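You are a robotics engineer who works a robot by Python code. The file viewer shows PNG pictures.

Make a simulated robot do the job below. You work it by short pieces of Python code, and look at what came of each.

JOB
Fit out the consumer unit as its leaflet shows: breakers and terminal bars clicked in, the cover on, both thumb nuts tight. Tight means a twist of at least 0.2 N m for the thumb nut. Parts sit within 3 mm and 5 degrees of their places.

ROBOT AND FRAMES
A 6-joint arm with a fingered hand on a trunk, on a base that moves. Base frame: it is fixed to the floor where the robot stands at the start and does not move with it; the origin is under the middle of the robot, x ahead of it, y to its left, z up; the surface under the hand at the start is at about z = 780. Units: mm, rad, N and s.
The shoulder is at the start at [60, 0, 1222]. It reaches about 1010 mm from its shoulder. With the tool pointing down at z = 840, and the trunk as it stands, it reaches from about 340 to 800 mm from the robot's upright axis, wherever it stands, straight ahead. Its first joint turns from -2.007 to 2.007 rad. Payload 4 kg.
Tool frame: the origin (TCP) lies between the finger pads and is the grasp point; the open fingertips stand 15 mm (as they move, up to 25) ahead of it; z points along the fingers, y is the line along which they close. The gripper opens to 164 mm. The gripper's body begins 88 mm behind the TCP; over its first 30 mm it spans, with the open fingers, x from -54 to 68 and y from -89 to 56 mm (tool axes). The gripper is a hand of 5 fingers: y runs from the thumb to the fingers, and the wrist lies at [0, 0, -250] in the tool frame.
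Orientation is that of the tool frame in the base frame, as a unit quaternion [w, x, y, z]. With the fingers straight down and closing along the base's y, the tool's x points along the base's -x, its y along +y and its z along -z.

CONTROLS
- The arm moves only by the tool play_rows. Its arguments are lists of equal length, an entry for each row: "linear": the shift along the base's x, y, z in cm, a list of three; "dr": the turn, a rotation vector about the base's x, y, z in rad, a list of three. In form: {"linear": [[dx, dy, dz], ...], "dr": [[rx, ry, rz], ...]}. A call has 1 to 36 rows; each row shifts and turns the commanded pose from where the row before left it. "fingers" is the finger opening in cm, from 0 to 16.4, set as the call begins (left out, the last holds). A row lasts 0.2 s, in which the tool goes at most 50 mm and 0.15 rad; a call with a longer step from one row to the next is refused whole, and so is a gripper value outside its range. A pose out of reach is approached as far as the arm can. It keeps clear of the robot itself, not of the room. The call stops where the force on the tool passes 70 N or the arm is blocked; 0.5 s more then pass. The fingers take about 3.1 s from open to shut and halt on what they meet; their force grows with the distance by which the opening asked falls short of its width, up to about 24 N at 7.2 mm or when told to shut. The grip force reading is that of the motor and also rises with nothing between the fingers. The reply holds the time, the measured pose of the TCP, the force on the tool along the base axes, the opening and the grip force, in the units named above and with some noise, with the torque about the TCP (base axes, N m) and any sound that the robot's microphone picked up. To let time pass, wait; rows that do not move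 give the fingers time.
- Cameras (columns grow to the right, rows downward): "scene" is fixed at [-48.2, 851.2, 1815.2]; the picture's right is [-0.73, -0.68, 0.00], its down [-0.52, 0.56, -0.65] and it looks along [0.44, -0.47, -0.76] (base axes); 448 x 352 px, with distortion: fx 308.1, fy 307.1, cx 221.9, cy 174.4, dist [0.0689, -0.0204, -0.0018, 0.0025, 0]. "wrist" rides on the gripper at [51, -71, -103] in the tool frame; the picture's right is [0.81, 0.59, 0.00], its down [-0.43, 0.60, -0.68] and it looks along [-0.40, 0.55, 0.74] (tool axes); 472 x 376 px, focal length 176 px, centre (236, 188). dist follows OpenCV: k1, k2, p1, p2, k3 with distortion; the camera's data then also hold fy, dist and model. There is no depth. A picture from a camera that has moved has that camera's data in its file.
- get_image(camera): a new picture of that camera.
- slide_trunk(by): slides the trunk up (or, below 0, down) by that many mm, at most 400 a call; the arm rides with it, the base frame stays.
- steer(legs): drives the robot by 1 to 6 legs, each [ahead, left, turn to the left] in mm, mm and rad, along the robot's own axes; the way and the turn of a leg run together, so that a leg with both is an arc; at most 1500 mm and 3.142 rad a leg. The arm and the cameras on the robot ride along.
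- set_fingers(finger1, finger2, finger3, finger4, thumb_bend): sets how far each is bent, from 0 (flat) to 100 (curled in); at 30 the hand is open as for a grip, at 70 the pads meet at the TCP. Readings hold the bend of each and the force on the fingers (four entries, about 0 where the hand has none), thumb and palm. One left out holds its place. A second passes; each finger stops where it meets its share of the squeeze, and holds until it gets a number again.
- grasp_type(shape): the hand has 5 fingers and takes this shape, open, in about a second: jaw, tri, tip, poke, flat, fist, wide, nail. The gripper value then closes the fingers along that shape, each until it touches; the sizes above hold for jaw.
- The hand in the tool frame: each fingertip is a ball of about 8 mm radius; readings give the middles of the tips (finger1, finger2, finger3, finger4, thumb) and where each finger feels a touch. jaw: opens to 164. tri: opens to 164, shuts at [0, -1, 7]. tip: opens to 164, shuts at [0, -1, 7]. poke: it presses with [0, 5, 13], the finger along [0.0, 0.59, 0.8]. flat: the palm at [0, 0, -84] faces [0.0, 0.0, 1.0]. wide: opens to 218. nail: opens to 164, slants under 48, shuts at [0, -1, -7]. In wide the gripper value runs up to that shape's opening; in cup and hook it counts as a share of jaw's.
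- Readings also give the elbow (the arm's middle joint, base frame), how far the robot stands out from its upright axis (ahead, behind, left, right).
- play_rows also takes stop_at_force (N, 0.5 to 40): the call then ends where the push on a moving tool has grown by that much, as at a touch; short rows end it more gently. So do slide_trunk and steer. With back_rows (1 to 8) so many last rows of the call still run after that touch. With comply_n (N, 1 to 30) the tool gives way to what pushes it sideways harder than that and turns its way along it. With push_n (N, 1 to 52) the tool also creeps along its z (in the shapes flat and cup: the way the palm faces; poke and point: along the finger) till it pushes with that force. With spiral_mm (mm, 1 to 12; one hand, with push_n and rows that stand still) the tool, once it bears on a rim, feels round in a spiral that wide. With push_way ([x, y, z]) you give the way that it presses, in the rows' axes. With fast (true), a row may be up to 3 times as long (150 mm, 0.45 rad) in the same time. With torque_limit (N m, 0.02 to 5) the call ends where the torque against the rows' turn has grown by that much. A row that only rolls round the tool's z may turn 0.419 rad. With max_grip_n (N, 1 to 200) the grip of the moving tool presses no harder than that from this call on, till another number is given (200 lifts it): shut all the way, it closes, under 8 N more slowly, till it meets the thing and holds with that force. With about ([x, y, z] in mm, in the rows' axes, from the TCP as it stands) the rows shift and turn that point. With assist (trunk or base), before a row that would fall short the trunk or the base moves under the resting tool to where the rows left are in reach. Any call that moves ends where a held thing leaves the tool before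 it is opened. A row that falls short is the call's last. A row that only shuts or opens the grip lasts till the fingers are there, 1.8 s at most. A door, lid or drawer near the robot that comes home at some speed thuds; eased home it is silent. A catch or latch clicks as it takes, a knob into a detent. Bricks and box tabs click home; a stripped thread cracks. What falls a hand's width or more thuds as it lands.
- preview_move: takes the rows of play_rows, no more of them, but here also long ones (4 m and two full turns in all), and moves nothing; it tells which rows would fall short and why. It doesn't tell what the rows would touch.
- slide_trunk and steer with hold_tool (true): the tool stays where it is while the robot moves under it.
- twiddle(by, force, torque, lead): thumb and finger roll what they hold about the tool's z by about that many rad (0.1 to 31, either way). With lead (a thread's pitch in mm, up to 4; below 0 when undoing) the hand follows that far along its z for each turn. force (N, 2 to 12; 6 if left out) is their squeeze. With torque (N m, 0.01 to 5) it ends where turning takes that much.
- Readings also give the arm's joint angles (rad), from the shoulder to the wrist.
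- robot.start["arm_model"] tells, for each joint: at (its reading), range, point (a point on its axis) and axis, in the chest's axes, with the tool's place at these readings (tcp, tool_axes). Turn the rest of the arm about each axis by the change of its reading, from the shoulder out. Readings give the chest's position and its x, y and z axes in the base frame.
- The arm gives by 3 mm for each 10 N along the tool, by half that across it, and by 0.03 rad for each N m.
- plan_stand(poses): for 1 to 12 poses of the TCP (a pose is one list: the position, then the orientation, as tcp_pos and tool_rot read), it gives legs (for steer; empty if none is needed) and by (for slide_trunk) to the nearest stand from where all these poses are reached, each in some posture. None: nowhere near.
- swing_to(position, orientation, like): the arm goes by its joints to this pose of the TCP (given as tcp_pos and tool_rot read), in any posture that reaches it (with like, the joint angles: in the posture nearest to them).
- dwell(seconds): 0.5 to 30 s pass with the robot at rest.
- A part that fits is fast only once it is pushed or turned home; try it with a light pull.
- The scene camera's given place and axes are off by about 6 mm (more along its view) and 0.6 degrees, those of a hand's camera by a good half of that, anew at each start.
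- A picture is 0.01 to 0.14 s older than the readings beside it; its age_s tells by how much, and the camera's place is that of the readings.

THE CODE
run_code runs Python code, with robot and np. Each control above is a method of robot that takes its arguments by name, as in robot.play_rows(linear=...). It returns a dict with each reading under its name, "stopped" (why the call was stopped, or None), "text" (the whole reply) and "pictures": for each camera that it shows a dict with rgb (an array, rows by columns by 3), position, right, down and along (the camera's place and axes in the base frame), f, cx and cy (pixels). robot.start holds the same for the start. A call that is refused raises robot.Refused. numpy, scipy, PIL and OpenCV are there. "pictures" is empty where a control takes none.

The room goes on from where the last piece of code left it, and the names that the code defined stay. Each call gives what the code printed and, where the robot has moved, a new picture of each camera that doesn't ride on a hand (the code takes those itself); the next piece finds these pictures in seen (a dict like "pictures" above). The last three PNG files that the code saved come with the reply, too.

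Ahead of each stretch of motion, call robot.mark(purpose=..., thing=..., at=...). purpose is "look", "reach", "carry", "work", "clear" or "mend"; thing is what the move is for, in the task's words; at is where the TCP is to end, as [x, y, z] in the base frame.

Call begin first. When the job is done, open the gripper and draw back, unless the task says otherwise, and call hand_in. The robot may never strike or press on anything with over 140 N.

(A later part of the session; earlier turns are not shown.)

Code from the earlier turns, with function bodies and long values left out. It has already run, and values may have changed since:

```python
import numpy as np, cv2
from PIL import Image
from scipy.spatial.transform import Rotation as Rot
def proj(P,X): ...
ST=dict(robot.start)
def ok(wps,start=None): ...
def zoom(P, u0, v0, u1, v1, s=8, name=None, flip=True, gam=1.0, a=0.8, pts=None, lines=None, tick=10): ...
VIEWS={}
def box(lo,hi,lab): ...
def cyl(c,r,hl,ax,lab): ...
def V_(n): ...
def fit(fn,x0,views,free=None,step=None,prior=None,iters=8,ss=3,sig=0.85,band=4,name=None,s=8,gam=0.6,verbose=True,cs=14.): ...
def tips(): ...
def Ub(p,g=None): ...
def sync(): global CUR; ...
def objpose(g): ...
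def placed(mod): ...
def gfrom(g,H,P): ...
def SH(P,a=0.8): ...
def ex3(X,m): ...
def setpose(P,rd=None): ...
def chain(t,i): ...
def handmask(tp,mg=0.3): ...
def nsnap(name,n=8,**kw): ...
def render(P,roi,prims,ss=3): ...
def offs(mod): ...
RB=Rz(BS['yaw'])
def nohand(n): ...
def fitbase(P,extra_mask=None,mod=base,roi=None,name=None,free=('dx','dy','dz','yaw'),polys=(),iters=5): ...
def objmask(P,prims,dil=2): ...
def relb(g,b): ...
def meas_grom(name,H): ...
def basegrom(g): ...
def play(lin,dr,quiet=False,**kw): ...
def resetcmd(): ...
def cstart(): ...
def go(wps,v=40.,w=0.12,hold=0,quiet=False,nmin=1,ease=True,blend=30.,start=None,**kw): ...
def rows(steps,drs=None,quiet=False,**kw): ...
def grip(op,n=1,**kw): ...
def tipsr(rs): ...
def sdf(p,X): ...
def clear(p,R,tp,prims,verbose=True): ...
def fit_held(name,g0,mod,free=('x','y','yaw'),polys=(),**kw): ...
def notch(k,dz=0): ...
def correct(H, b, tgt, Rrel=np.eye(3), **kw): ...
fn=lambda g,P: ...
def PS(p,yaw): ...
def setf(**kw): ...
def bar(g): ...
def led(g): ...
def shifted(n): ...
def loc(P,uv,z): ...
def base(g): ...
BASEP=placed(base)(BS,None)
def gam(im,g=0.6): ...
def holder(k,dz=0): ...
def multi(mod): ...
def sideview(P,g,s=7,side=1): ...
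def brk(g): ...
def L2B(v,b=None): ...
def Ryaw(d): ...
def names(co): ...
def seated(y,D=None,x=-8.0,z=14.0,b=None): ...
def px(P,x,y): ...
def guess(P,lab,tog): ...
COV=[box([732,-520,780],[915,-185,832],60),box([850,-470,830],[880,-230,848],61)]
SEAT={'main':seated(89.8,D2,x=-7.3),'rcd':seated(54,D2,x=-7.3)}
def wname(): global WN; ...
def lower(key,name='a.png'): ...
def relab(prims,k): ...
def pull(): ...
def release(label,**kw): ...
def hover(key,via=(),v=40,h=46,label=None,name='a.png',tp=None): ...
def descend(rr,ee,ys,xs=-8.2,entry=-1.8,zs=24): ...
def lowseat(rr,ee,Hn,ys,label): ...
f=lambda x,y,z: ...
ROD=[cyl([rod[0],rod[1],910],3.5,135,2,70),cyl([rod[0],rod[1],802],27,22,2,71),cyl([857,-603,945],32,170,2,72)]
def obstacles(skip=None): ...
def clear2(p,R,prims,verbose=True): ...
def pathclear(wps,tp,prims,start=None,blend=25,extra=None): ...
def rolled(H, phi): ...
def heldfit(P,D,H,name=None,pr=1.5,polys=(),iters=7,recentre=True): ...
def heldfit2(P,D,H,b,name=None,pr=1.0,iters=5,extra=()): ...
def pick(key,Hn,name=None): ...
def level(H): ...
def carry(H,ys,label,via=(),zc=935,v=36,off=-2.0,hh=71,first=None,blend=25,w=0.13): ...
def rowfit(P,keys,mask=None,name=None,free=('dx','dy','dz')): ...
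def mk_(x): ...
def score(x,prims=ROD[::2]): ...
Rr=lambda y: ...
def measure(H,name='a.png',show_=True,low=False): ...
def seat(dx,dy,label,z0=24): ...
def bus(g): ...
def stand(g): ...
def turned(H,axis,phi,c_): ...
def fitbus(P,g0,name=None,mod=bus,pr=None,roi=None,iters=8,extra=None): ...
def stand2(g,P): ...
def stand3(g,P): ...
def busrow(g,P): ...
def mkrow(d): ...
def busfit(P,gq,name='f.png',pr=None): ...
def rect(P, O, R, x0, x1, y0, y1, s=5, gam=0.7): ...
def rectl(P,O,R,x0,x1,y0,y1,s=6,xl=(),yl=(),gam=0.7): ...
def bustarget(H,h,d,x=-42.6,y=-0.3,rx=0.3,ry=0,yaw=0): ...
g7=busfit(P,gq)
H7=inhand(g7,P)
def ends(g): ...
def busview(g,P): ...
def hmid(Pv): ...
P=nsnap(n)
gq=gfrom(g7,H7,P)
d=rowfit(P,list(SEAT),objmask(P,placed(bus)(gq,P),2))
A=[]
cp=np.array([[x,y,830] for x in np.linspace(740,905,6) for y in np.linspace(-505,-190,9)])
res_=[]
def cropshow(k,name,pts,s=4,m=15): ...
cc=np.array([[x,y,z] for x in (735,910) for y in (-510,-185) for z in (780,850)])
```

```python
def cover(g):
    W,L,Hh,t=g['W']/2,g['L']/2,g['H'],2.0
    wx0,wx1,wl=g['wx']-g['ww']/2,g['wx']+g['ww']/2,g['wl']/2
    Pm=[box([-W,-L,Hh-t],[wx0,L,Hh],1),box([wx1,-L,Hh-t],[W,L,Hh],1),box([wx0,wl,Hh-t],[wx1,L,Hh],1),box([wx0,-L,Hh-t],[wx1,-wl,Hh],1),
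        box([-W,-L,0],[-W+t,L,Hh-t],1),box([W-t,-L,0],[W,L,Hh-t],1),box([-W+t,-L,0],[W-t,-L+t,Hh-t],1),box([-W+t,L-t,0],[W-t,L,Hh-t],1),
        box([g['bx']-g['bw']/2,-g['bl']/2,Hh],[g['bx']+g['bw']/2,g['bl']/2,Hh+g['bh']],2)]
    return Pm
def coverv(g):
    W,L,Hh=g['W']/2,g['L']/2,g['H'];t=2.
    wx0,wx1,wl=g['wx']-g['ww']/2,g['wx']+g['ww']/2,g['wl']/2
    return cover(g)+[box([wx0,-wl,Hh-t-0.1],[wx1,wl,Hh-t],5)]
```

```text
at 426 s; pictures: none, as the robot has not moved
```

```python
from scipy.optimize import least_squares
a66=lambda x,y:(365-x/6.03,308-y/6.03)
a79=lambda x,y:(338-x/4.137,317-y/4.137)
a61=lambda x,y:(317-x/4.405,317-y/4.405)
def cpts(g):
    W,L,Hh=g['W']/2,g['L']/2,g['H'];wx0,wx1,wl=g['wx']-g['ww']/2,g['wx']+g['ww']/2,g['wl']/2;b0,b1,bl=g['bx']-g['bw']/2,g['bx']+g['bw']/2,g['bl']/2
    return dict(flt=[-W,L,Hh],flb=[-W,L,0],blt=[W,L,Hh],brt=[W,-L,Hh],frt=[-W,-L,Hh],frb=[-W,-L,0],hl=[g['hx'],g['hy'],Hh],hr=[g['hx'],-g['hy'],Hh],wfl=[wx0,wl,Hh],wfr=[wx0,-wl,Hh],wbl=[wx1,wl,Hh],wbr=[wx1,-wl,Hh],
      rfbl=[b0,bl,Hh],rftl=[b0,bl,Hh+g['bh']],rbtl=[b1,bl,Hh+g['bh']],rfbr=[b0,-bl,Hh],rftr=[b0,-bl,Hh+g['bh']],rbtr=[b1,-bl,Hh+g['bh']])
OBC=[('W66',k,a66(*v)) for k,v in dict(flt=(160,475),flb=(232,611),blt=(218,213),brt=(1040,133),hl=(253,316),hr=(1092,224),wfl=(368,347),wfr=(1033,271),wbl=(370,288),wbr=(988,223),rfbl=(365,259),rftl=(361,226),rbtl=(359,203),rfbr=(972,195),rftr=(972,166),rbtr=(962,150)).items()]
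OBC+=[('W79',k,a79(*v)) for k,v in dict(flt=(110,321),flb=(157,446),blt=(306,119),brt=(1120,185),frb=(1240,623),hl=(271,205),hr=(1165,297),wfl=(338,252),wfr=(1074,336)).items()]
OBC+=[('W61',k,a61(*v)) for k,v in dict(flt=(119,447),flb=(160,581),blt=(128,168),frt=(1262,325),frb=(1135,455),hl=(181,271),rftl=(277,182),rbtl=(274,158)).items()]
GC=dict(x=822,y=-348,z=780.4,yaw=3,W=170,L=320,H=49,wx=-7,ww=46,wl=218,bx=45,bw=14,bl=216,bh=12,hx=0,hy=140)
fr=[k for k in GC if k!='z'];VV={k:V_(k) for k in ('W66','W79','W61')}
def rs(v):
    g=dict(GC,**dict(zip(fr,v[:len(fr)])));C=cpts(g);p_,R_=objpose(g);off=dict(zip(VV,v[len(fr):].reshape(-1,2)))
    return np.concatenate([proj(VV[w],p_+R_@np.array(C[k],float))+off[w]-np.array(uv) for w,k,uv in OBC]+[v[len(fr):]/1.0])
sol=least_squares(rs,np.array([GC[k] for k in fr]+[0]*6,float),loss='soft_l1')
GC.update(dict(zip(fr,sol.x)));print({k:round(float(v),1) for k,v in GC.items()},sol.x[len(fr):].round(1),'rms',sol.fun.std().round(2))
sd=np.sqrt(np.diag(np.linalg.inv(sol.jac.T@sol.jac)))*0.5;print(dict(zip(fr,sd.round(1))))
```

```text
{'x': 825.5, 'y': -347.8, 'z': 780.4, 'yaw': 2.8, 'W': 168.8, 'L': 319.1, 'H': 48.0, 'wx': -10.1, 'ww': 40.7, 'wl': 215.6, 'bx': 40.8, 'bw': 17.5, 'bl': 217.2, 'bh': 11.6, 'hx': -0.8, 'hy': 142.6} [ 0.   0.4 -0.4  0.4  0.1 -0.4] rms 0.34
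{'x': np.float64(1.1), 'y': np.float64(0.4), 'yaw': np.float64(0.1), 'W': np.float64(1.2), 'L': np.float64(0.8), 'H': np.float64(0.4), 'wx': np.float64(1.1), 'ww': np.float64(1.7), 'wl': np.float64(1.0), 'bx': np.float64(1.8), 'bw': np.float64(2.0), 'bl': np.float64(1.0), 'bh': np.float64(0.7), 'hx': np.float64(0.9), 'hy': np.float64(0.6)}
at 426 s; pictures: none, as the robot has not moved
```

```python
GC.update(W=169.5,L=319.0,wx=-8.5,ww=44,wl=217,bx=41,bw=17,bl=217,bh=11.8,hx=0,hy=141.5,rx=0,ry=0)
def covgrasp(g,tilt=6.0,r=81.,zf=10.3,dy=0.):
    # tool pose such that f2/f3 balls lie 6.5 behind the rib at height zf over the top
    p_,R_=objpose(g);Rl=Rot.from_euler('y',-tilt,degrees=True).as_matrix()@Ryaw(-90)
    f=np.array([0,r*0.809,7.5]);pl=np.array([g['bx']+g['bw']/2+6.5,dy,g['H']+zf])-Rl@f
    return p_+R_@pl,R_@Rl
pg,Rg=covgrasp(GC);print(pg.round(1),Rg.round(3))
p_,R_=objpose(GC)
for r_ in (81,90):
    T=tipsr([118,r_,r_,118,r_]);print([ (R_.T@(pg+Rg@t_-p_)).round(1).tolist() for t_ in T]);clear(pg,Rg,T,placed(cover)(GC,None))
```

```text
[ 815.6 -348.3  839.3] [[-0.049  0.993  0.104]
 [ 0.999  0.049  0.005]
 [-0.     0.105 -0.995]]
[[-47.3, 112.2, 65.1], [55.9, 47.6, 58.9], [55.9, -47.6, 58.9], [-47.3, -112.2, 65.1], [-89.8, 0.0, 43.6]]
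f1 9.0(lab1 link0) | f2 -1.7(lab2 link0) | f3 -1.7(lab2 link0) | f4 9.0(lab1 link0) | th -3.0(lab1 link0)
[[-47.3, 112.2, 65.1], [63.2, 52.9, 59.6], [63.2, -52.9, 59.6], [-47.3, -112.2, 65.1], [-98.7, -0.0, 42.6]]
f1 9.0(lab1 link0) | f2 3.6(lab1 link0) | f3 3.6(lab1 link0) | f4 9.0(lab1 link0) | th 5.3(lab1 link0)
at 426 s; pictures: none, as the robot has not moved
```

```python
robot.mark(purpose='clear',thing='busbar',at=[505,-52,900])
r=rows([[0,0,3]]*3+[[0,0,0]]*2);tips()
setf(finger2=28,finger3=30,thumb_bend=30)
n=wname();P=nsnap(n);print(n)
```

```text
t 426.6 pos [504.7 -51.6 859.7] rd [504.9, -52.0, 859.8] yaw -156.9 z [ 0.015 -0.044 -0.999] F [-1.5, 0.4, 3.8] M [-0.1, 0.04, 0.0] open 100.9 grip 5.0  
   > mean force: [-0.62, 0.59, 3.32]
   > touch: [-, -, [-12.7, 19.5, 12.0], -, [-2.0, -3.9, 5.7]]
tips [[112.8, -36.1, -11.3], [68.8, 94.7, -10.1], [-12.8, 24.2, 8.5], [-112.5, -36.5, -11.1], [-0.4, -9.6, 6.0]] bend [1.0, 1.0, 60.0, 0.0, 68.0] ff [0.0, 0.0, 7.1, 0.0, 4.1, 0.0]
t 427.9 pos [506.1 -53.  861.4] rd [506.0, -52.7, 861.4] yaw -156.9 z [ 0.014 -0.039 -0.999] F [0.9, -2.4, 9.7] M [0.0, 0.03, -0.03] open 99.3 grip 4.6  
   > mean force: [0.37, -0.38, 6.0]
   > touch: [-, -, [-22.6, 33.9, 20.3], -, [0.5, -21.7, 17.9]]
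tips [[112.8, -36.1, -11.3], [56.8, 79.4, 1.1], [-21.3, 35.4, 10.5], [-112.5, -36.5, -11.1], [-0.4, -20.4, 8.8]] bend [1.0, 24.0, 53.0, 0.0, 66.0] ff [0.1, 0.0, 2.1, 0.1, 7.5, 0.1]
W128
at 428 s; pictures: scene, w.png
```

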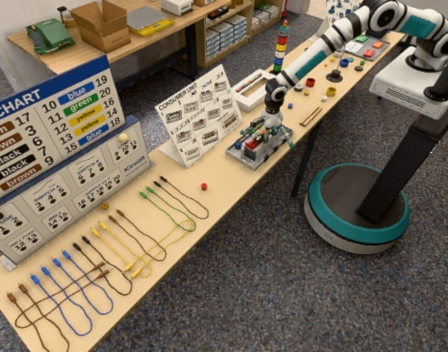

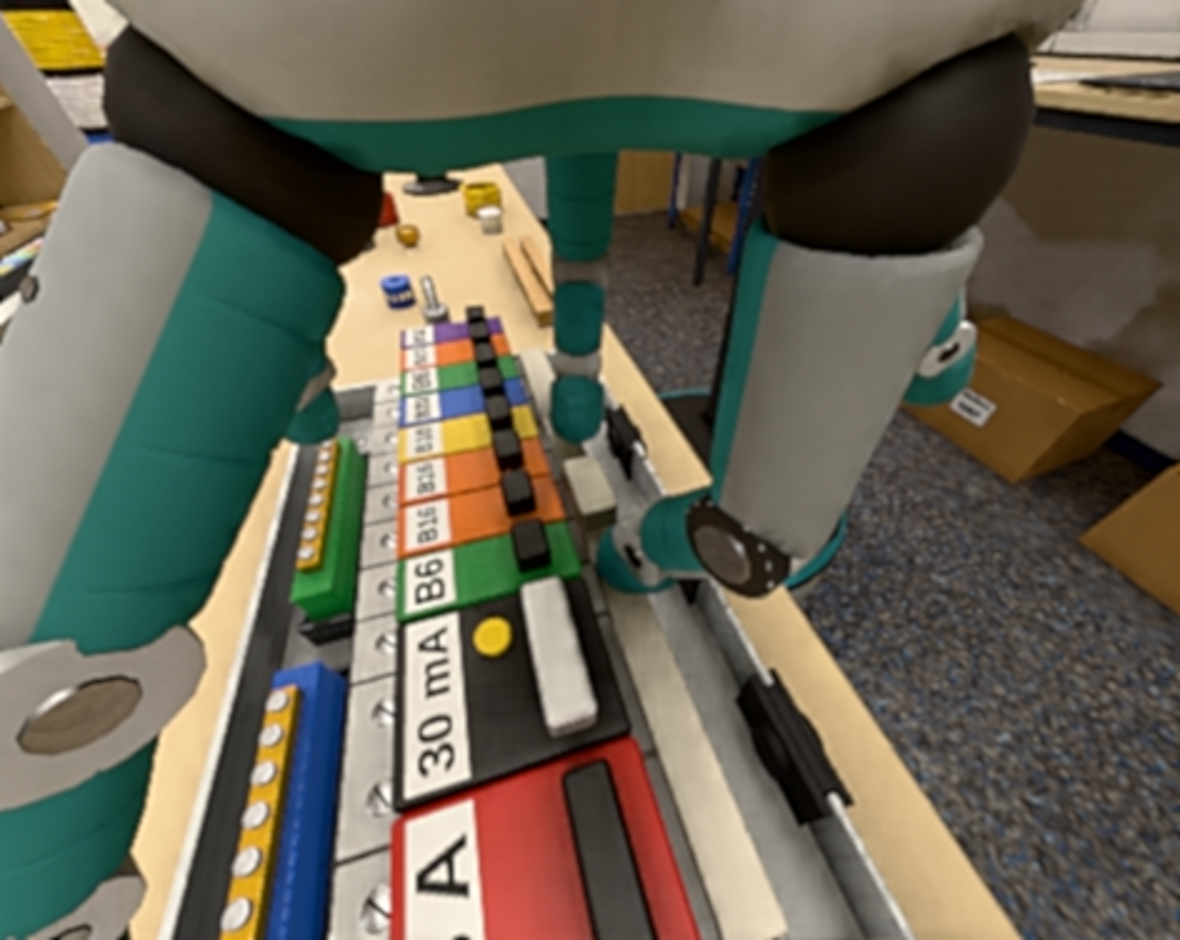

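```python
r=rows([[0,0,5]]*4,stop_at_force=30);tips()
n=wname();P=nsnap(n);print(n)
gq=seated(-0.5,g7,x=-42.6,z=56.6)
d=rowfit(P,list(SEAT),objmask(P,placed(bus)(gq,P),2));NROW=mkrow(d)
def busends(P):
    A=[]
    for (ya,yb) in ((-125,-55),(55,125)):
        B=[]
        for zz in (80,60.6,56.6):
            B.append(rectl(P,Ub(np.array([-42.6,0,zz])+d),RB,-10,26,ya,yb,s=7,xl=(13.4,) if zz==80 else (6,-6),yl=(-108.3,-90.5,-72.5,71.9,107.7,100),gam=0.9))
        A.append(np.hstack(B))
    Image.fromarray(np.vstack(A)).save('z.png')
busends(P)
```

```text
t 428.8 pos [507.1 -53.3 865.9] rd [507.6, -52.6, 866.2] yaw -156.9 z [ 0.016 -0.036 -0.999] F [1.1, -1.4, 4.9] M [0.18, 0.04, 0.01] open 98.9 grip 2.8 STOP stopped in row 3: the held thing left the tool; the commanded pose is now the measured one
   > touch: [-, -, -, -, [4.1, -43.1, 21.1]]
   > stopped in row 3: the held thing left the tool; the commanded pose is now the measured one
tips [[112.8, -36.1, -11.3], [54.5, 75.0, 5.7], [-31.1, 46.1, 12.6], [-112.5, -36.5, -11.1], [-0.6, -38.9, 13.0]] bend [1.0, 28.0, 46.0, 0.0, 61.0] ff [0.0, 0.0, 0.1, 0.0, 5.0, 0.0]
W129
dx=-0.30(0.01) dy=-0.64(0.01) dz=1.78(0.02) rms 8.4
row offset local [-0.34 -0.62  1.78]
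at 429 s; pictures: scene, w.png, z.png
```

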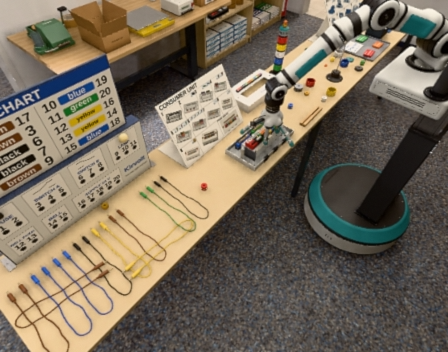

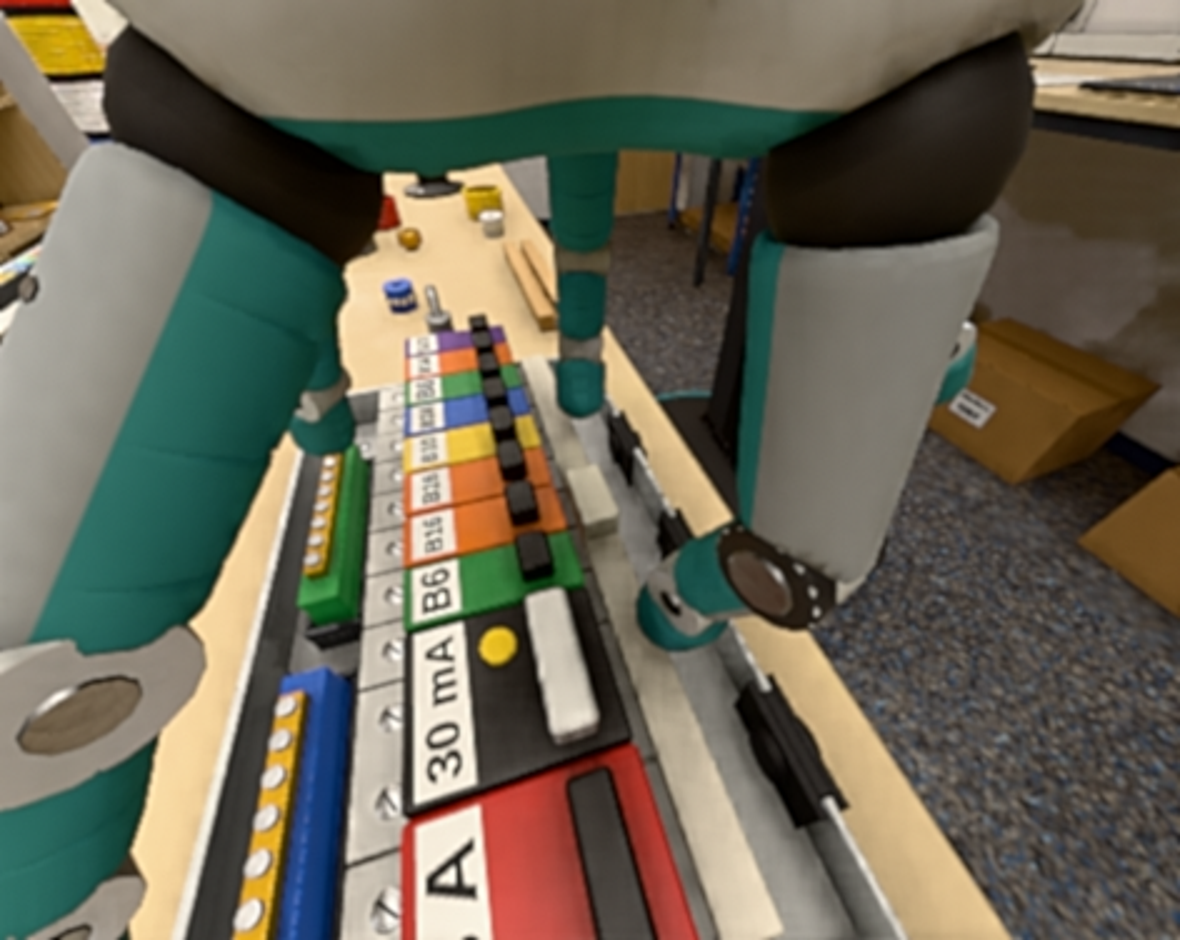

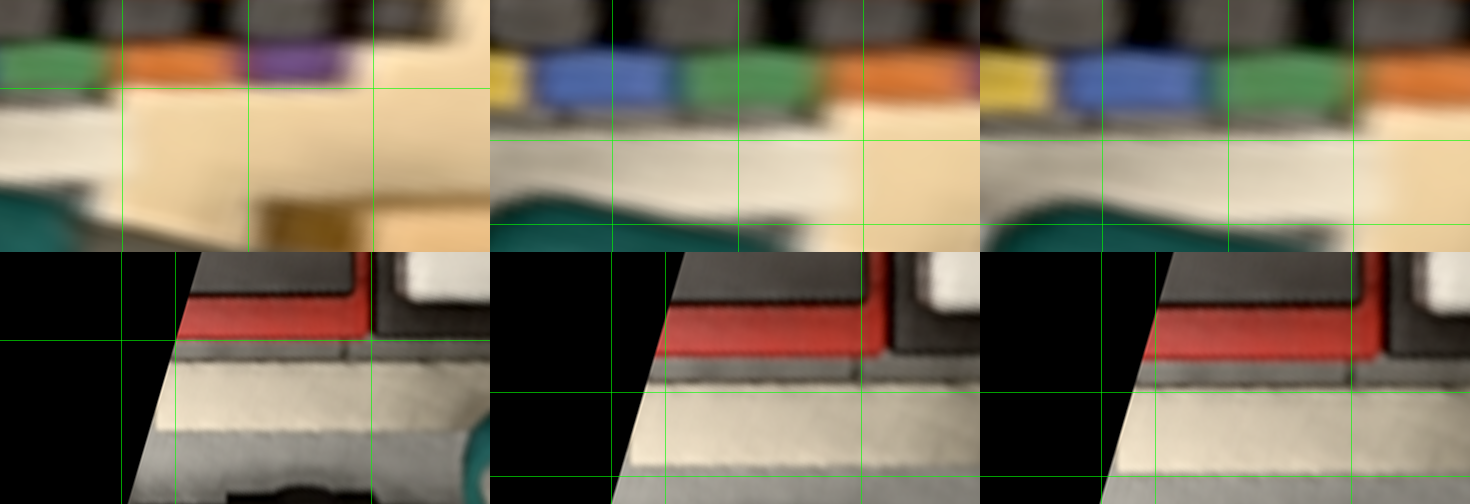

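```python
LEAF=[box([700,-128,780],[870,300,1120],73)]
ob=list(BASEP)+ROD+LEAF+placed(cover)(GC,None)+sum([placed(brk)(SEAT[k],None) for k in SEAT],[])
hov=pg+[-4,0,75]
pc,Rc_=sync();resetcmd()
st0=(pc+[0,0,28],Rc_)
wps=[(pc+[5,-15,65],Rc_),(np.array([620,-290,945.]),Ryaw(-112)),(hov,Rg)]
print(pathclear(wps,tipsr([118,90,90,118,90]),ob,start=st0),ok([st0]+wps))
```

```text
worst fingers at [507. -54. 896.] f1 53.1(lab2 link0) | f2 31.2(lab2 link0) | f3 38.2(lab2 link0) | f4 112.7(lab6 link0) | th 37.8(lab2 link0)
worst body at [507. -54. 896.] {'cam': (np.float64(112.1), 3), 'palm': (np.float64(74.2), 3), 'wrist': (np.float64(136.3), 73)}
31.2 True
at 429 s; pictures: scene
```

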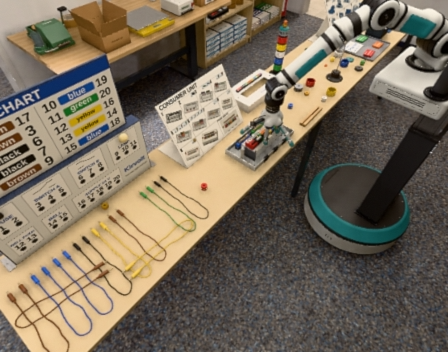

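```python
r=rows([[0,0,9],[0,0,10],[0,0,9]]);tips()
n=wname();Pb=nsnap(n,show_=False);print(n)
if not r['stopped']:
    robot.mark(purpose='reach',thing='cover',at=pg.round().tolist())
    r=go(wps,v=38,w=0.11,hold=2,fingers=16.4,max_grip_n=16);tips()
    n=wname();P=nsnap(n);print(n)
d=rowfit(Pb,list(SEAT),objmask(Pb,placed(bus)(gq,Pb),2));busends(Pb)
```

```text
t 429.9 pos [506.5 -52.5 892.3] rd [506.2, -52.5, 892.5] yaw -156.8 z [ 0.016 -0.042 -0.999] F [-0.3, -0.2, -0.3] M [-0.01, 0.02, 0.01] open 105.7 grip 0.0  
tips [[112.8, -36.1, -11.3], [54.5, 75.0, 5.7], [-46.9, 65.0, 10.3], [-112.5, -36.5, -11.1], [0.2, -77.1, 11.9]] bend [1.0, 28.0, 34.0, 0.0, 31.0] ff [0.0, 0.0, 0.0, 0.0, 0.0, 0.0]
W130
t 433.7 pos [ 812.4 -349.4  913.5] rd [812.1, -349.6, 913.6] yaw -87.0 z [ 0.096  0.008 -0.995] F [-0.1, -0.4, 0.2] M [0.0, 0.03, 0.01] open 163.4 grip 0.1  
   > mean force: [0.65, 0.12, -0.18]
tips [[113.0, -37.1, -11.0], [54.6, 73.2, 5.7], [-52.9, 73.4, 5.0], [-112.5, -36.5, -11.1], [0.1, -91.4, 6.3]] bend [0.0, 30.0, 30.0, 0.0, 30.0] ff [0.1, 0.0, 0.1, 0.0, 0.0, 0.0]
W131
dx=-0.53(0.01) dy=-0.22(0.01) dz=1.66(0.02) rms 7.9
row offset local [-0.55 -0.19  1.66]
at 434 s; pictures: scene, w.png, z.png
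```

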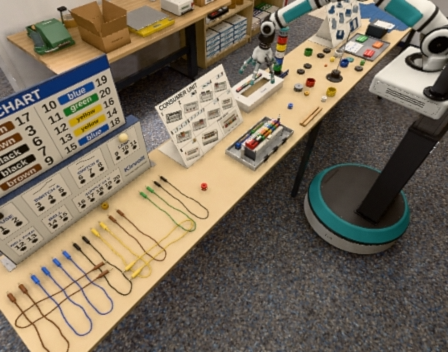

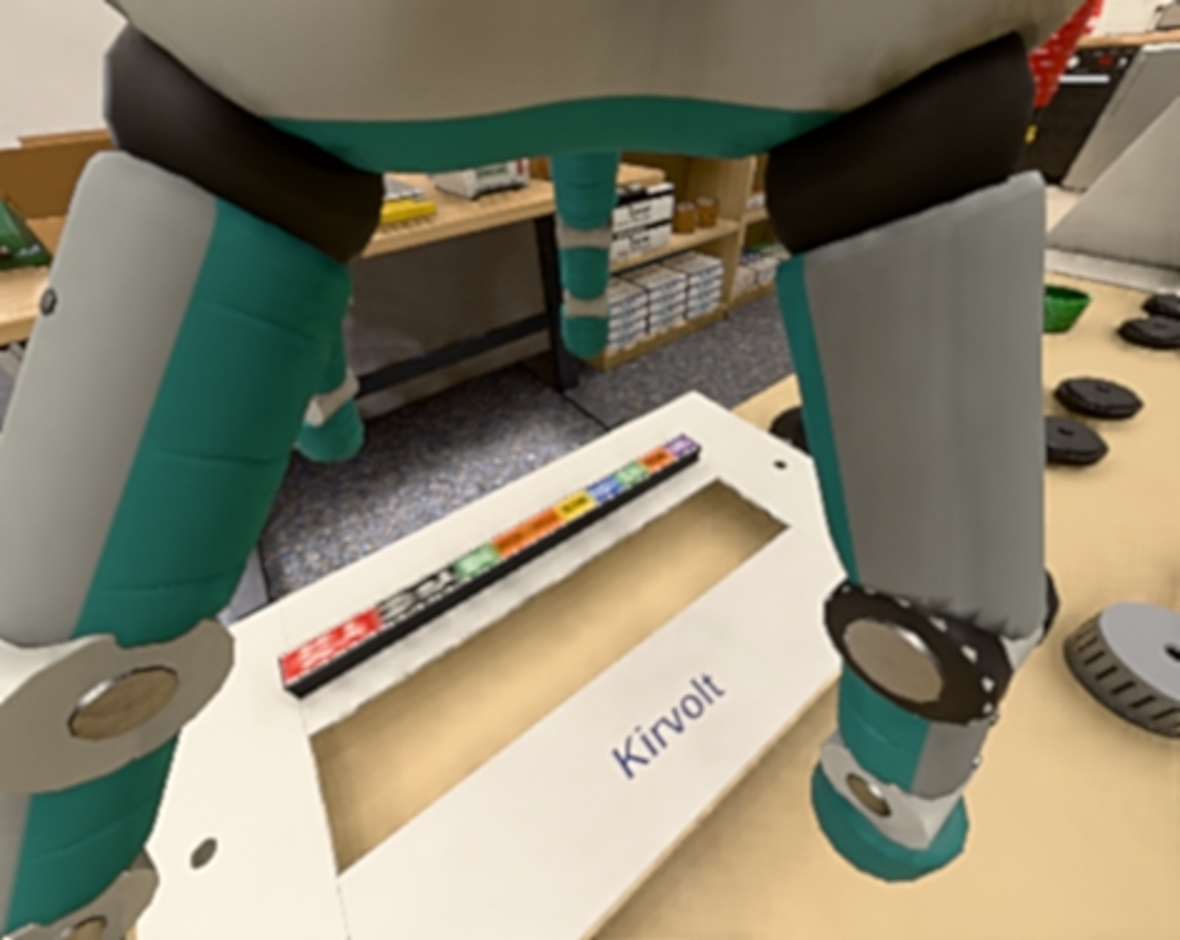

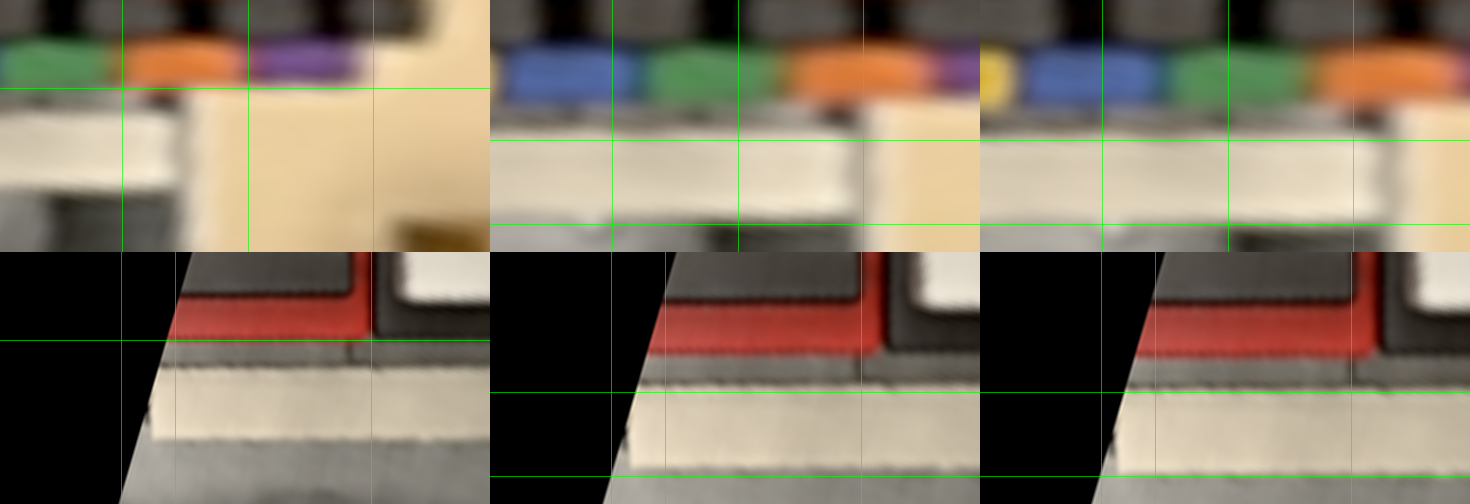

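```python
def coverv(g):
    W,L,Hh=g['W']/2,g['L']/2,g['H'];t=2.
    wx0,wx1,wl=g['wx']-g['ww']/2,g['wx']+g['ww']/2,g['wl']/2
    return cover(g)+[box([wx0,-wl,Hh-t-0.1],[wx1,wl,Hh-t],5),cyl([g['hx'],g['hy'],Hh],g['hr'],0.05,2,6),cyl([g['hx'],-g['hy'],Hh],g['hr'],0.05,2,7)]
GC['hr']=3.5
p_,R_=objpose(GC)
Image.fromarray(rectl(P,p_+R_@[0,0,GC['H']],R_,-100,100,-175,175,s=4,xl=(-84.75,84.75,GC['wx']-22,GC['wx']+22,0),yl=(-159.5,159.5,-141.5,141.5,-108.5,108.5),gam=1.3)).save('z.png')
Image.fromarray(rectl(P,p_+R_@[0,0,GC['H']+GC['bh']],R_,15,70,-125,125,s=5.6,xl=(32.5,49.5),yl=(-108.5,108.5),gam=1.0)).save('z2.png')
```

```text
at 434 s; pictures: z.png, z2.png
```

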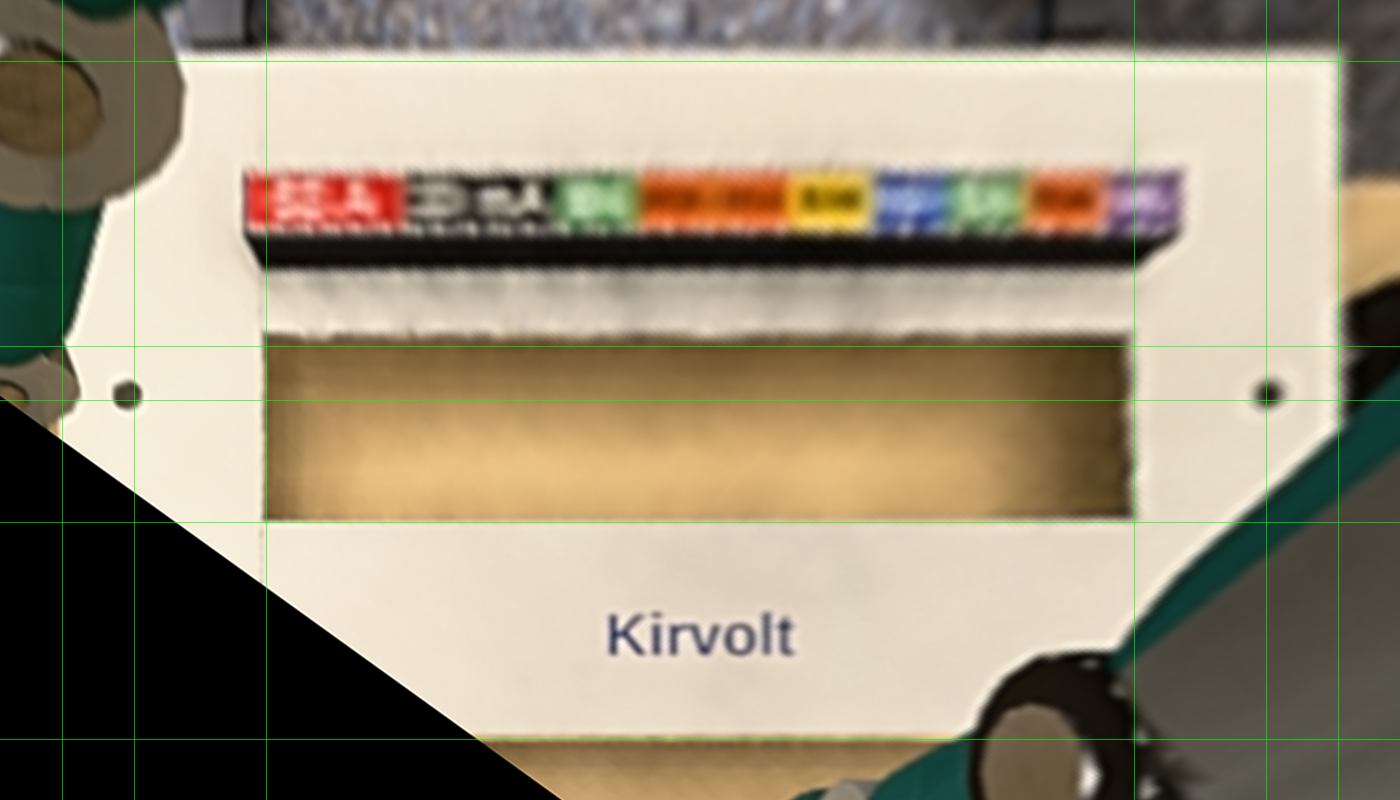

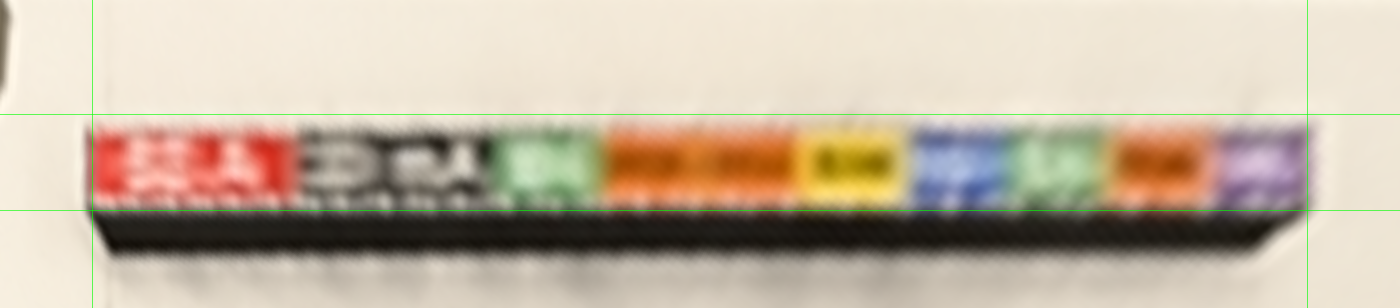

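```python
pp=objpose(GC)[0]+objpose(GC)[1]@[0.95,1.0,0]
GC2=dict(GC,x=pp[0],y=pp[1],H=49.3,bx=38.4,bw=14.5,wx=-8,ww=46,hy=141.6,hr=3.7,bl=216,wl=216)
GC2=fit(placed(coverv),GC2,[(P,None)],free=['x','y','yaw','W','wx','ww','wl','bx','bw','bl','hy','hr','L','hx'],prior={'hx':0.01},step={'yaw':0.15},iters=6,ss=2,name='f.png',gam=1)
pg,Rg=covgrasp(GC2,r=79.5,zf=10.5);print(pg.round(1))
p_,R_=objpose(GC2)
for r_ in (79.5,91):
    T=tipsr([118,r_,r_,118,r_]);print([ (R_.T@(pg+Rg@t_-p_)).round(1).tolist() for t_ in T]);clear(pg,Rg,T,placed(cover)(GC2,None))
```

```text
x=826.42(0.03) y=-346.63(0.02) yaw=2.84(0.01) W=169.91(0.05) wx=-8.25(0.05) ww=46.28(0.07) wl=214.20(0.06) bx=37.74(0.04) bw=14.98(0.05) bl=216.38(0.12) hy=141.55(0.05) hr=3.58(0.04) L=320.56(0.14) hx=-0.01(0.01) rms 7.8
[ 813.4 -347.3  840.9]
[[-50.3, 112.2, 66.7], [51.7, 46.7, 60.4], [51.7, -46.7, 60.4], [-50.3, -112.2, 66.7], [-91.4, -0.0, 45.4]]
f1 9.4(lab1 link0) | f2 -1.6(lab2 link0) | f3 -1.6(lab2 link0) | f4 9.4(lab1 link0) | th -1.6(lab1 link0)
[[-50.3, 112.2, 66.7], [60.9, 53.5, 61.8], [60.9, -53.5, 61.8], [-50.3, -112.2, 66.7], [-102.8, -0.0, 44.6]]
f1 9.4(lab1 link0) | f2 4.5(lab1 link0) | f3 4.5(lab1 link0) | f4 9.4(lab1 link0) | th 9.2(lab1 link0)
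at 434 s; pictures: f.png
```

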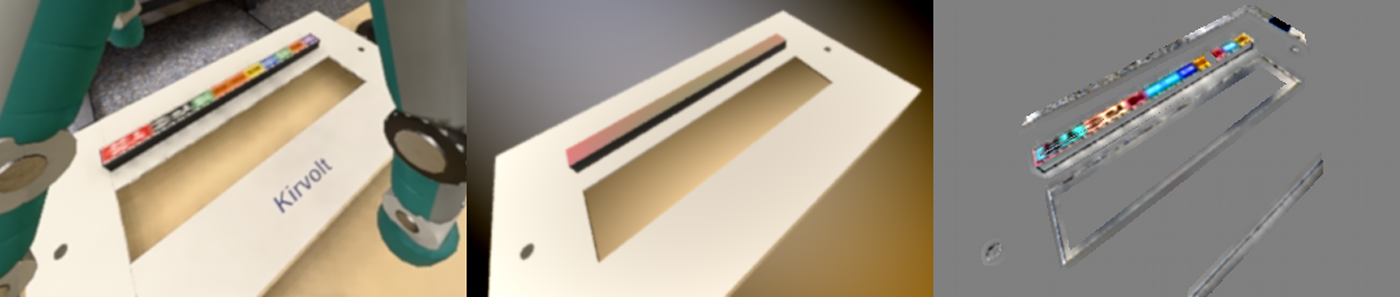

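```python
pg,Rg=covgrasp(GC2,tilt=6.6,r=79.5,zf=10.3)
robot.mark(purpose='reach',thing='cover',at=pg.round().tolist())
r=go([(pg+[0,0,9],Rg)],v=16,w=0.03,fingers=15.8)
pc,Rc_=sync();dd=pg-pc
r=rows([dd/3]*3+[[0,0,0]],stop_at_force=3);tips()
n=wname();P=nsnap(n);print(n)
def covloc(g,Pv):
    p_,R_=objpose(g);s=Pv['st']
    for i in (1,2,4):
        tc=s.get('touch',[None]*5)[i]
        print(i,(R_.T@(Pv['pt']+Pv['Rt']@np.array(s['fingertips'][i])-p_)).round(1),None if not tc else (R_.T@(Pv['pt']+Pv['Rt']@np.array(tc)-p_)).round(1))
covloc(GC2,P)
```

```text
t 435.5 pos [ 813.6 -347.3  847.7] rd [813.1, -346.6, 847.4] yaw -87.0 z [ 0.118  0.001 -0.993] F [-0.1, -0.6, 0.0] M [0.01, -0.03, -0.02] open 157.8 grip 0.0  
t 436.5 pos [ 812.6 -347.5  840.9] rd [812.3, -347.3, 841.0] yaw -87.1 z [ 0.118  0.002 -0.993] F [0.5, -0.5, 0.5] M [0.03, 0.0, -0.05] open 157.8 grip 0.1  
tips [[110.9, -37.1, -11.4], [50.9, 69.8, 7.0], [-50.5, 69.9, 6.9], [-112.5, -36.5, -11.1], [0.2, -87.7, 5.3]] bend [0.0, 32.0, 31.0, 0.0, 32.0] ff [0.0, 0.0, 0.1, 0.0, 0.0, 0.0]
W132
1 [56.3 50.7 61.5] None
2 [ 56.4 -50.7  62.1] None
4 [-100.3   -0.    44.8] None
at 437 s; pictures: scene, w.png
```

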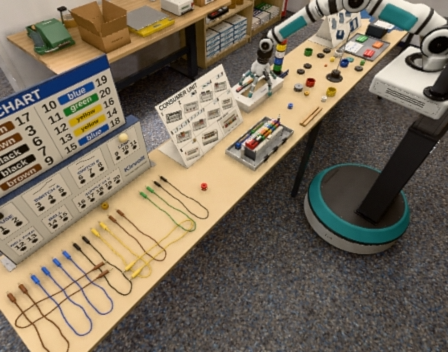

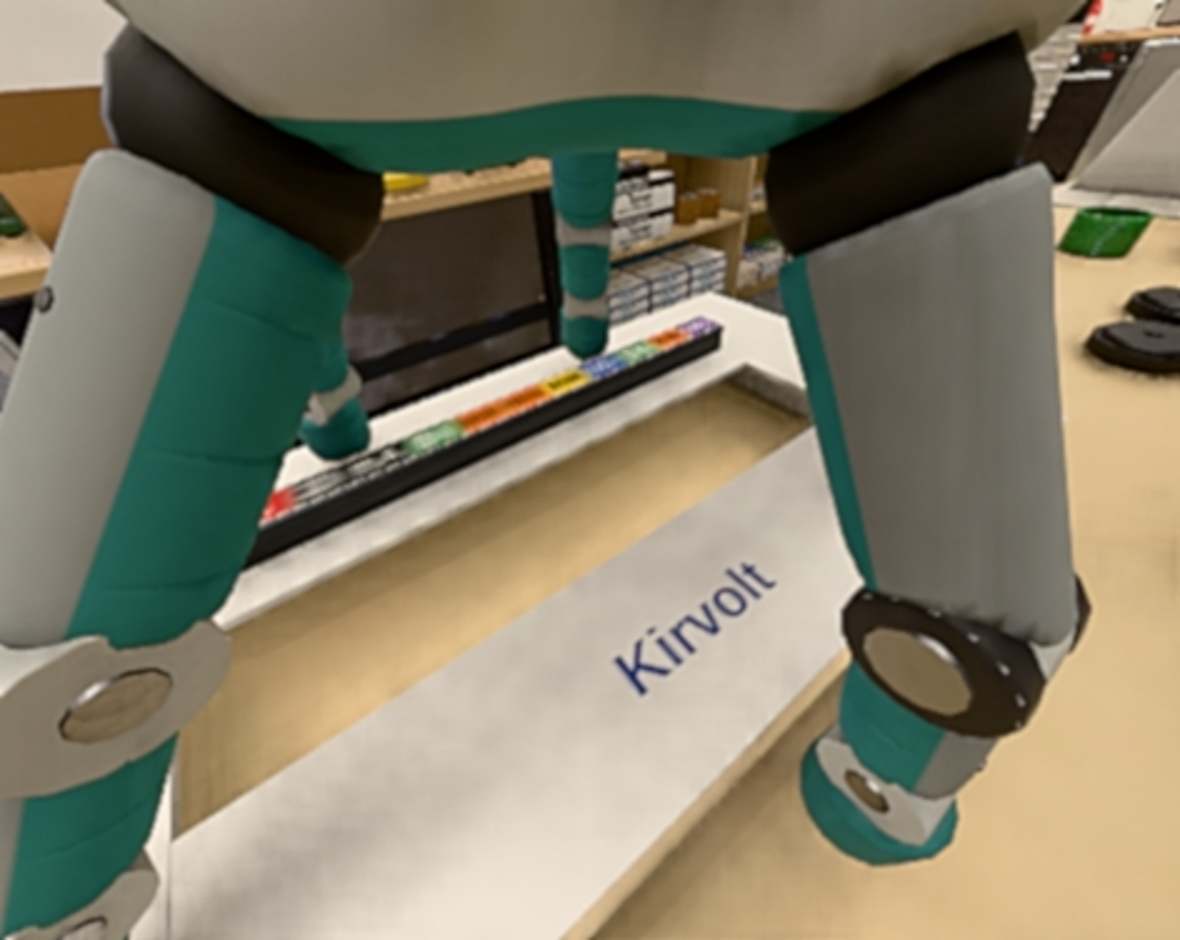

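```python
P131=V_('W131');P132=P
G3c=fit(placed(coverv),GC2,[(P131,None),(P132,None)],free=['x','y','yaw','W','wx','ww','wl','bx','bw','bl','hy','H','bh','rx','ry'],prior={'rx':0.2,'ry':0.2},step={'yaw':0.15,'rx':0.15,'ry':0.2},iters=7,ss=2,name='f.png',gam=1)
```

```text
x=827.45(0.02) y=-346.95(0.02) yaw=2.67(0.01) W=171.65(0.04) wx=-8.59(0.03) ww=46.89(0.04) wl=215.93(0.07) bx=37.71(0.03) bw=14.72(0.04) bl=218.00(0.10) hy=142.86(0.05) H=47.61(0.02) bh=12.26(0.03) rx=-0.26(0.01) ry=-0.35(0.02) rms 7.9
at 437 s; pictures: f.png
```

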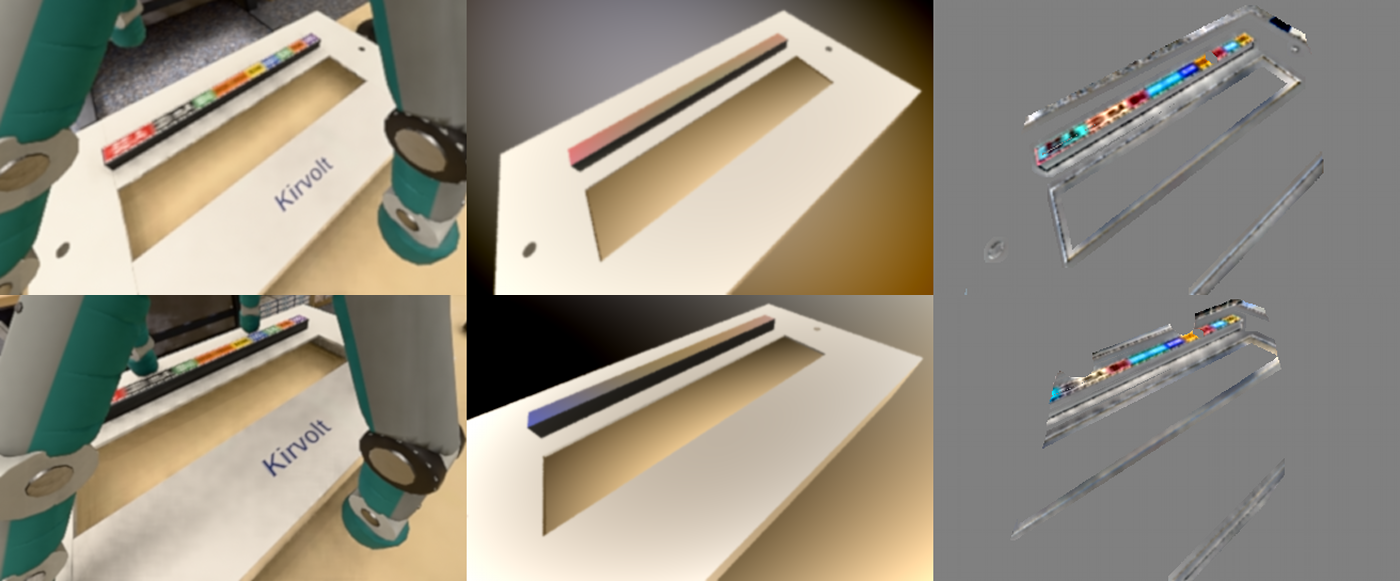

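```python
r=rows([[0.3,0,-1]]*3+[[0,0,-1]]*4+[[0,0,0]],stop_at_force=2);tips()
n=wname();P=nsnap(n,show_=False);covloc(GC2,P)
```

```text
t 438.3 pos [ 812.8 -347.6  834.2] rd [813.2, -347.7, 833.7] yaw -87.1 z [ 0.118  0.003 -0.993] F [-0.7, 0.7, 0.8] M [0.04, -0.03, -0.01] open 157.8 grip 0.1  
   > touch: [-, [51.3, 68.9, 14.0], -, -, -]
tips [[110.9, -37.1, -11.4], [50.9, 69.8, 7.0], [-50.5, 69.9, 6.9], [-112.5, -36.5, -11.1], [0.2, -87.7, 5.3]] bend [0.0, 32.0, 31.0, 0.0, 32.0] ff [0.1, 0.3, 0.1, 0.0, 0.0, 0.0]
1 [56.4 50.7 54.9] [56.4 51.  47.8]
2 [ 56.6 -50.7  55.4] None
4 [-100.1   -0.2   38.2] None
at 438 s; pictures: scene
```

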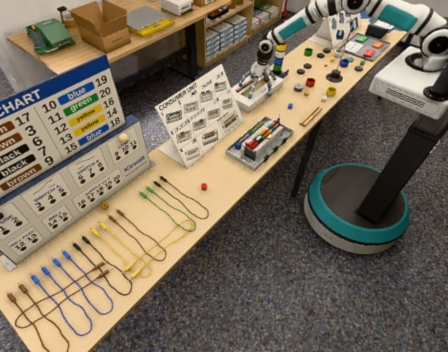

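```python
r=rows([[0.5,0,1.6]],max_grip_n=16)
setf(finger2=46,finger3=46,thumb_bend=46)
n=wname();P=nsnap(n);print(n);covloc(GC2,P)
```

```text
t 438.7 pos [ 813.7 -347.6  834.4] rd [814.0, -348.1, 834.4] yaw -87.0 z [ 0.117  0.004 -0.993] F [0.3, 0.8, 0.8] M [-0.03, 0.0, 0.06] open 157.8 grip 0.0  
t 439.9 pos [ 815.  -347.3  836.6] rd [814.0, -346.9, 836.6] yaw -87.1 z [ 0.123  0.007 -0.992] F [-1.3, -0.6, 2.3] M [0.16, -0.06, 0.08] open 106.8 grip 9.0  
   > mean force: [0.39, 0.09, 1.87]
   > touch: [-, [48.0, 62.2, 10.3], [-47.1, 57.5, 5.4], -, [-0.4, -73.7, 7.2]]
tips [[110.9, -37.1, -11.4], [46.3, 63.9, 8.3], [-46.1, 63.3, 10.2], [-112.5, -36.5, -11.1], [0.5, -80.0, 8.7]] bend [0.0, 35.0, 35.0, 0.0, 34.0] ff [0.0, 5.8, 4.7, 0.0, 7.5, 0.0]
W134
1 [52.9 46.3 55.8] [51.5 48.  53.6]
2 [ 52.7 -46.1  53.8] [ 46.3 -47.1  57.9]
4 [-89.8   0.3  37.7] [-83.7  -0.6  40. ]
at 440 s; pictures: scene, w.png
```

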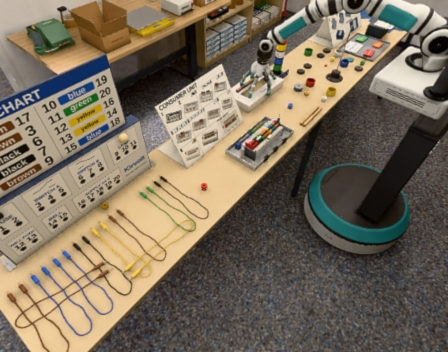

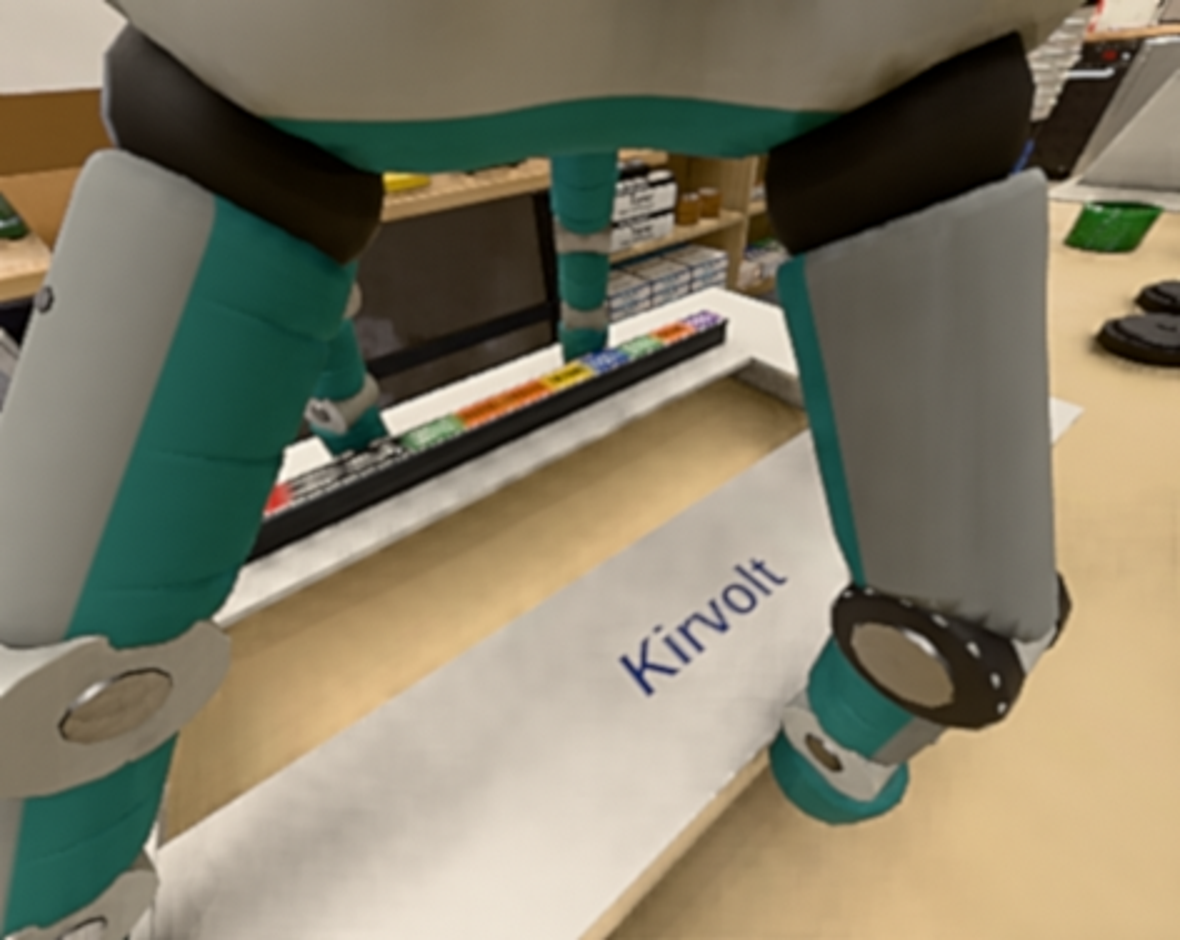

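```python
setf(finger2=46,finger3=46,thumb_bend=46)
ff=ST['finger forces']
if ff[4]>6:
    robot.mark(purpose='carry',thing='cover',at=[533,-58,866])
    r=rows([[0,0,2],[0,0,4],[0,0,6],[0,0,6],[0,0,4],[0,0,0],[0,0,0],[0,0,0]]);tips()
n=wname();P=nsnap(n);print(n)
```

```text
t 440.8 pos [ 814.5 -347.3  836.1] rd [814.6, -346.8, 836.1] yaw -87.1 z [ 0.124  0.003 -0.992] F [-0.4, -0.5, 2.3] M [-0.03, -0.19, 0.01] open 106.8 grip 6.2  
   > mean force: [-0.07, 0.16, 2.63]
   > touch: [-, [49.5, 62.5, 10.6], [-48.0, 60.9, 9.3], -, [0.0, -75.4, 7.7]]
tips [[110.9, -37.1, -11.4], [45.7, 64.2, 8.3], [-46.1, 63.3, 10.2], [-112.5, -36.5, -11.1], [-0.6, -81.1, 7.5]] bend [0.0, 35.0, 35.0, 0.0, 34.0] ff [0.1, 3.4, 5.3, 0.1, 4.1, 0.0]
W135
at 441 s; pictures: scene, w.png
```

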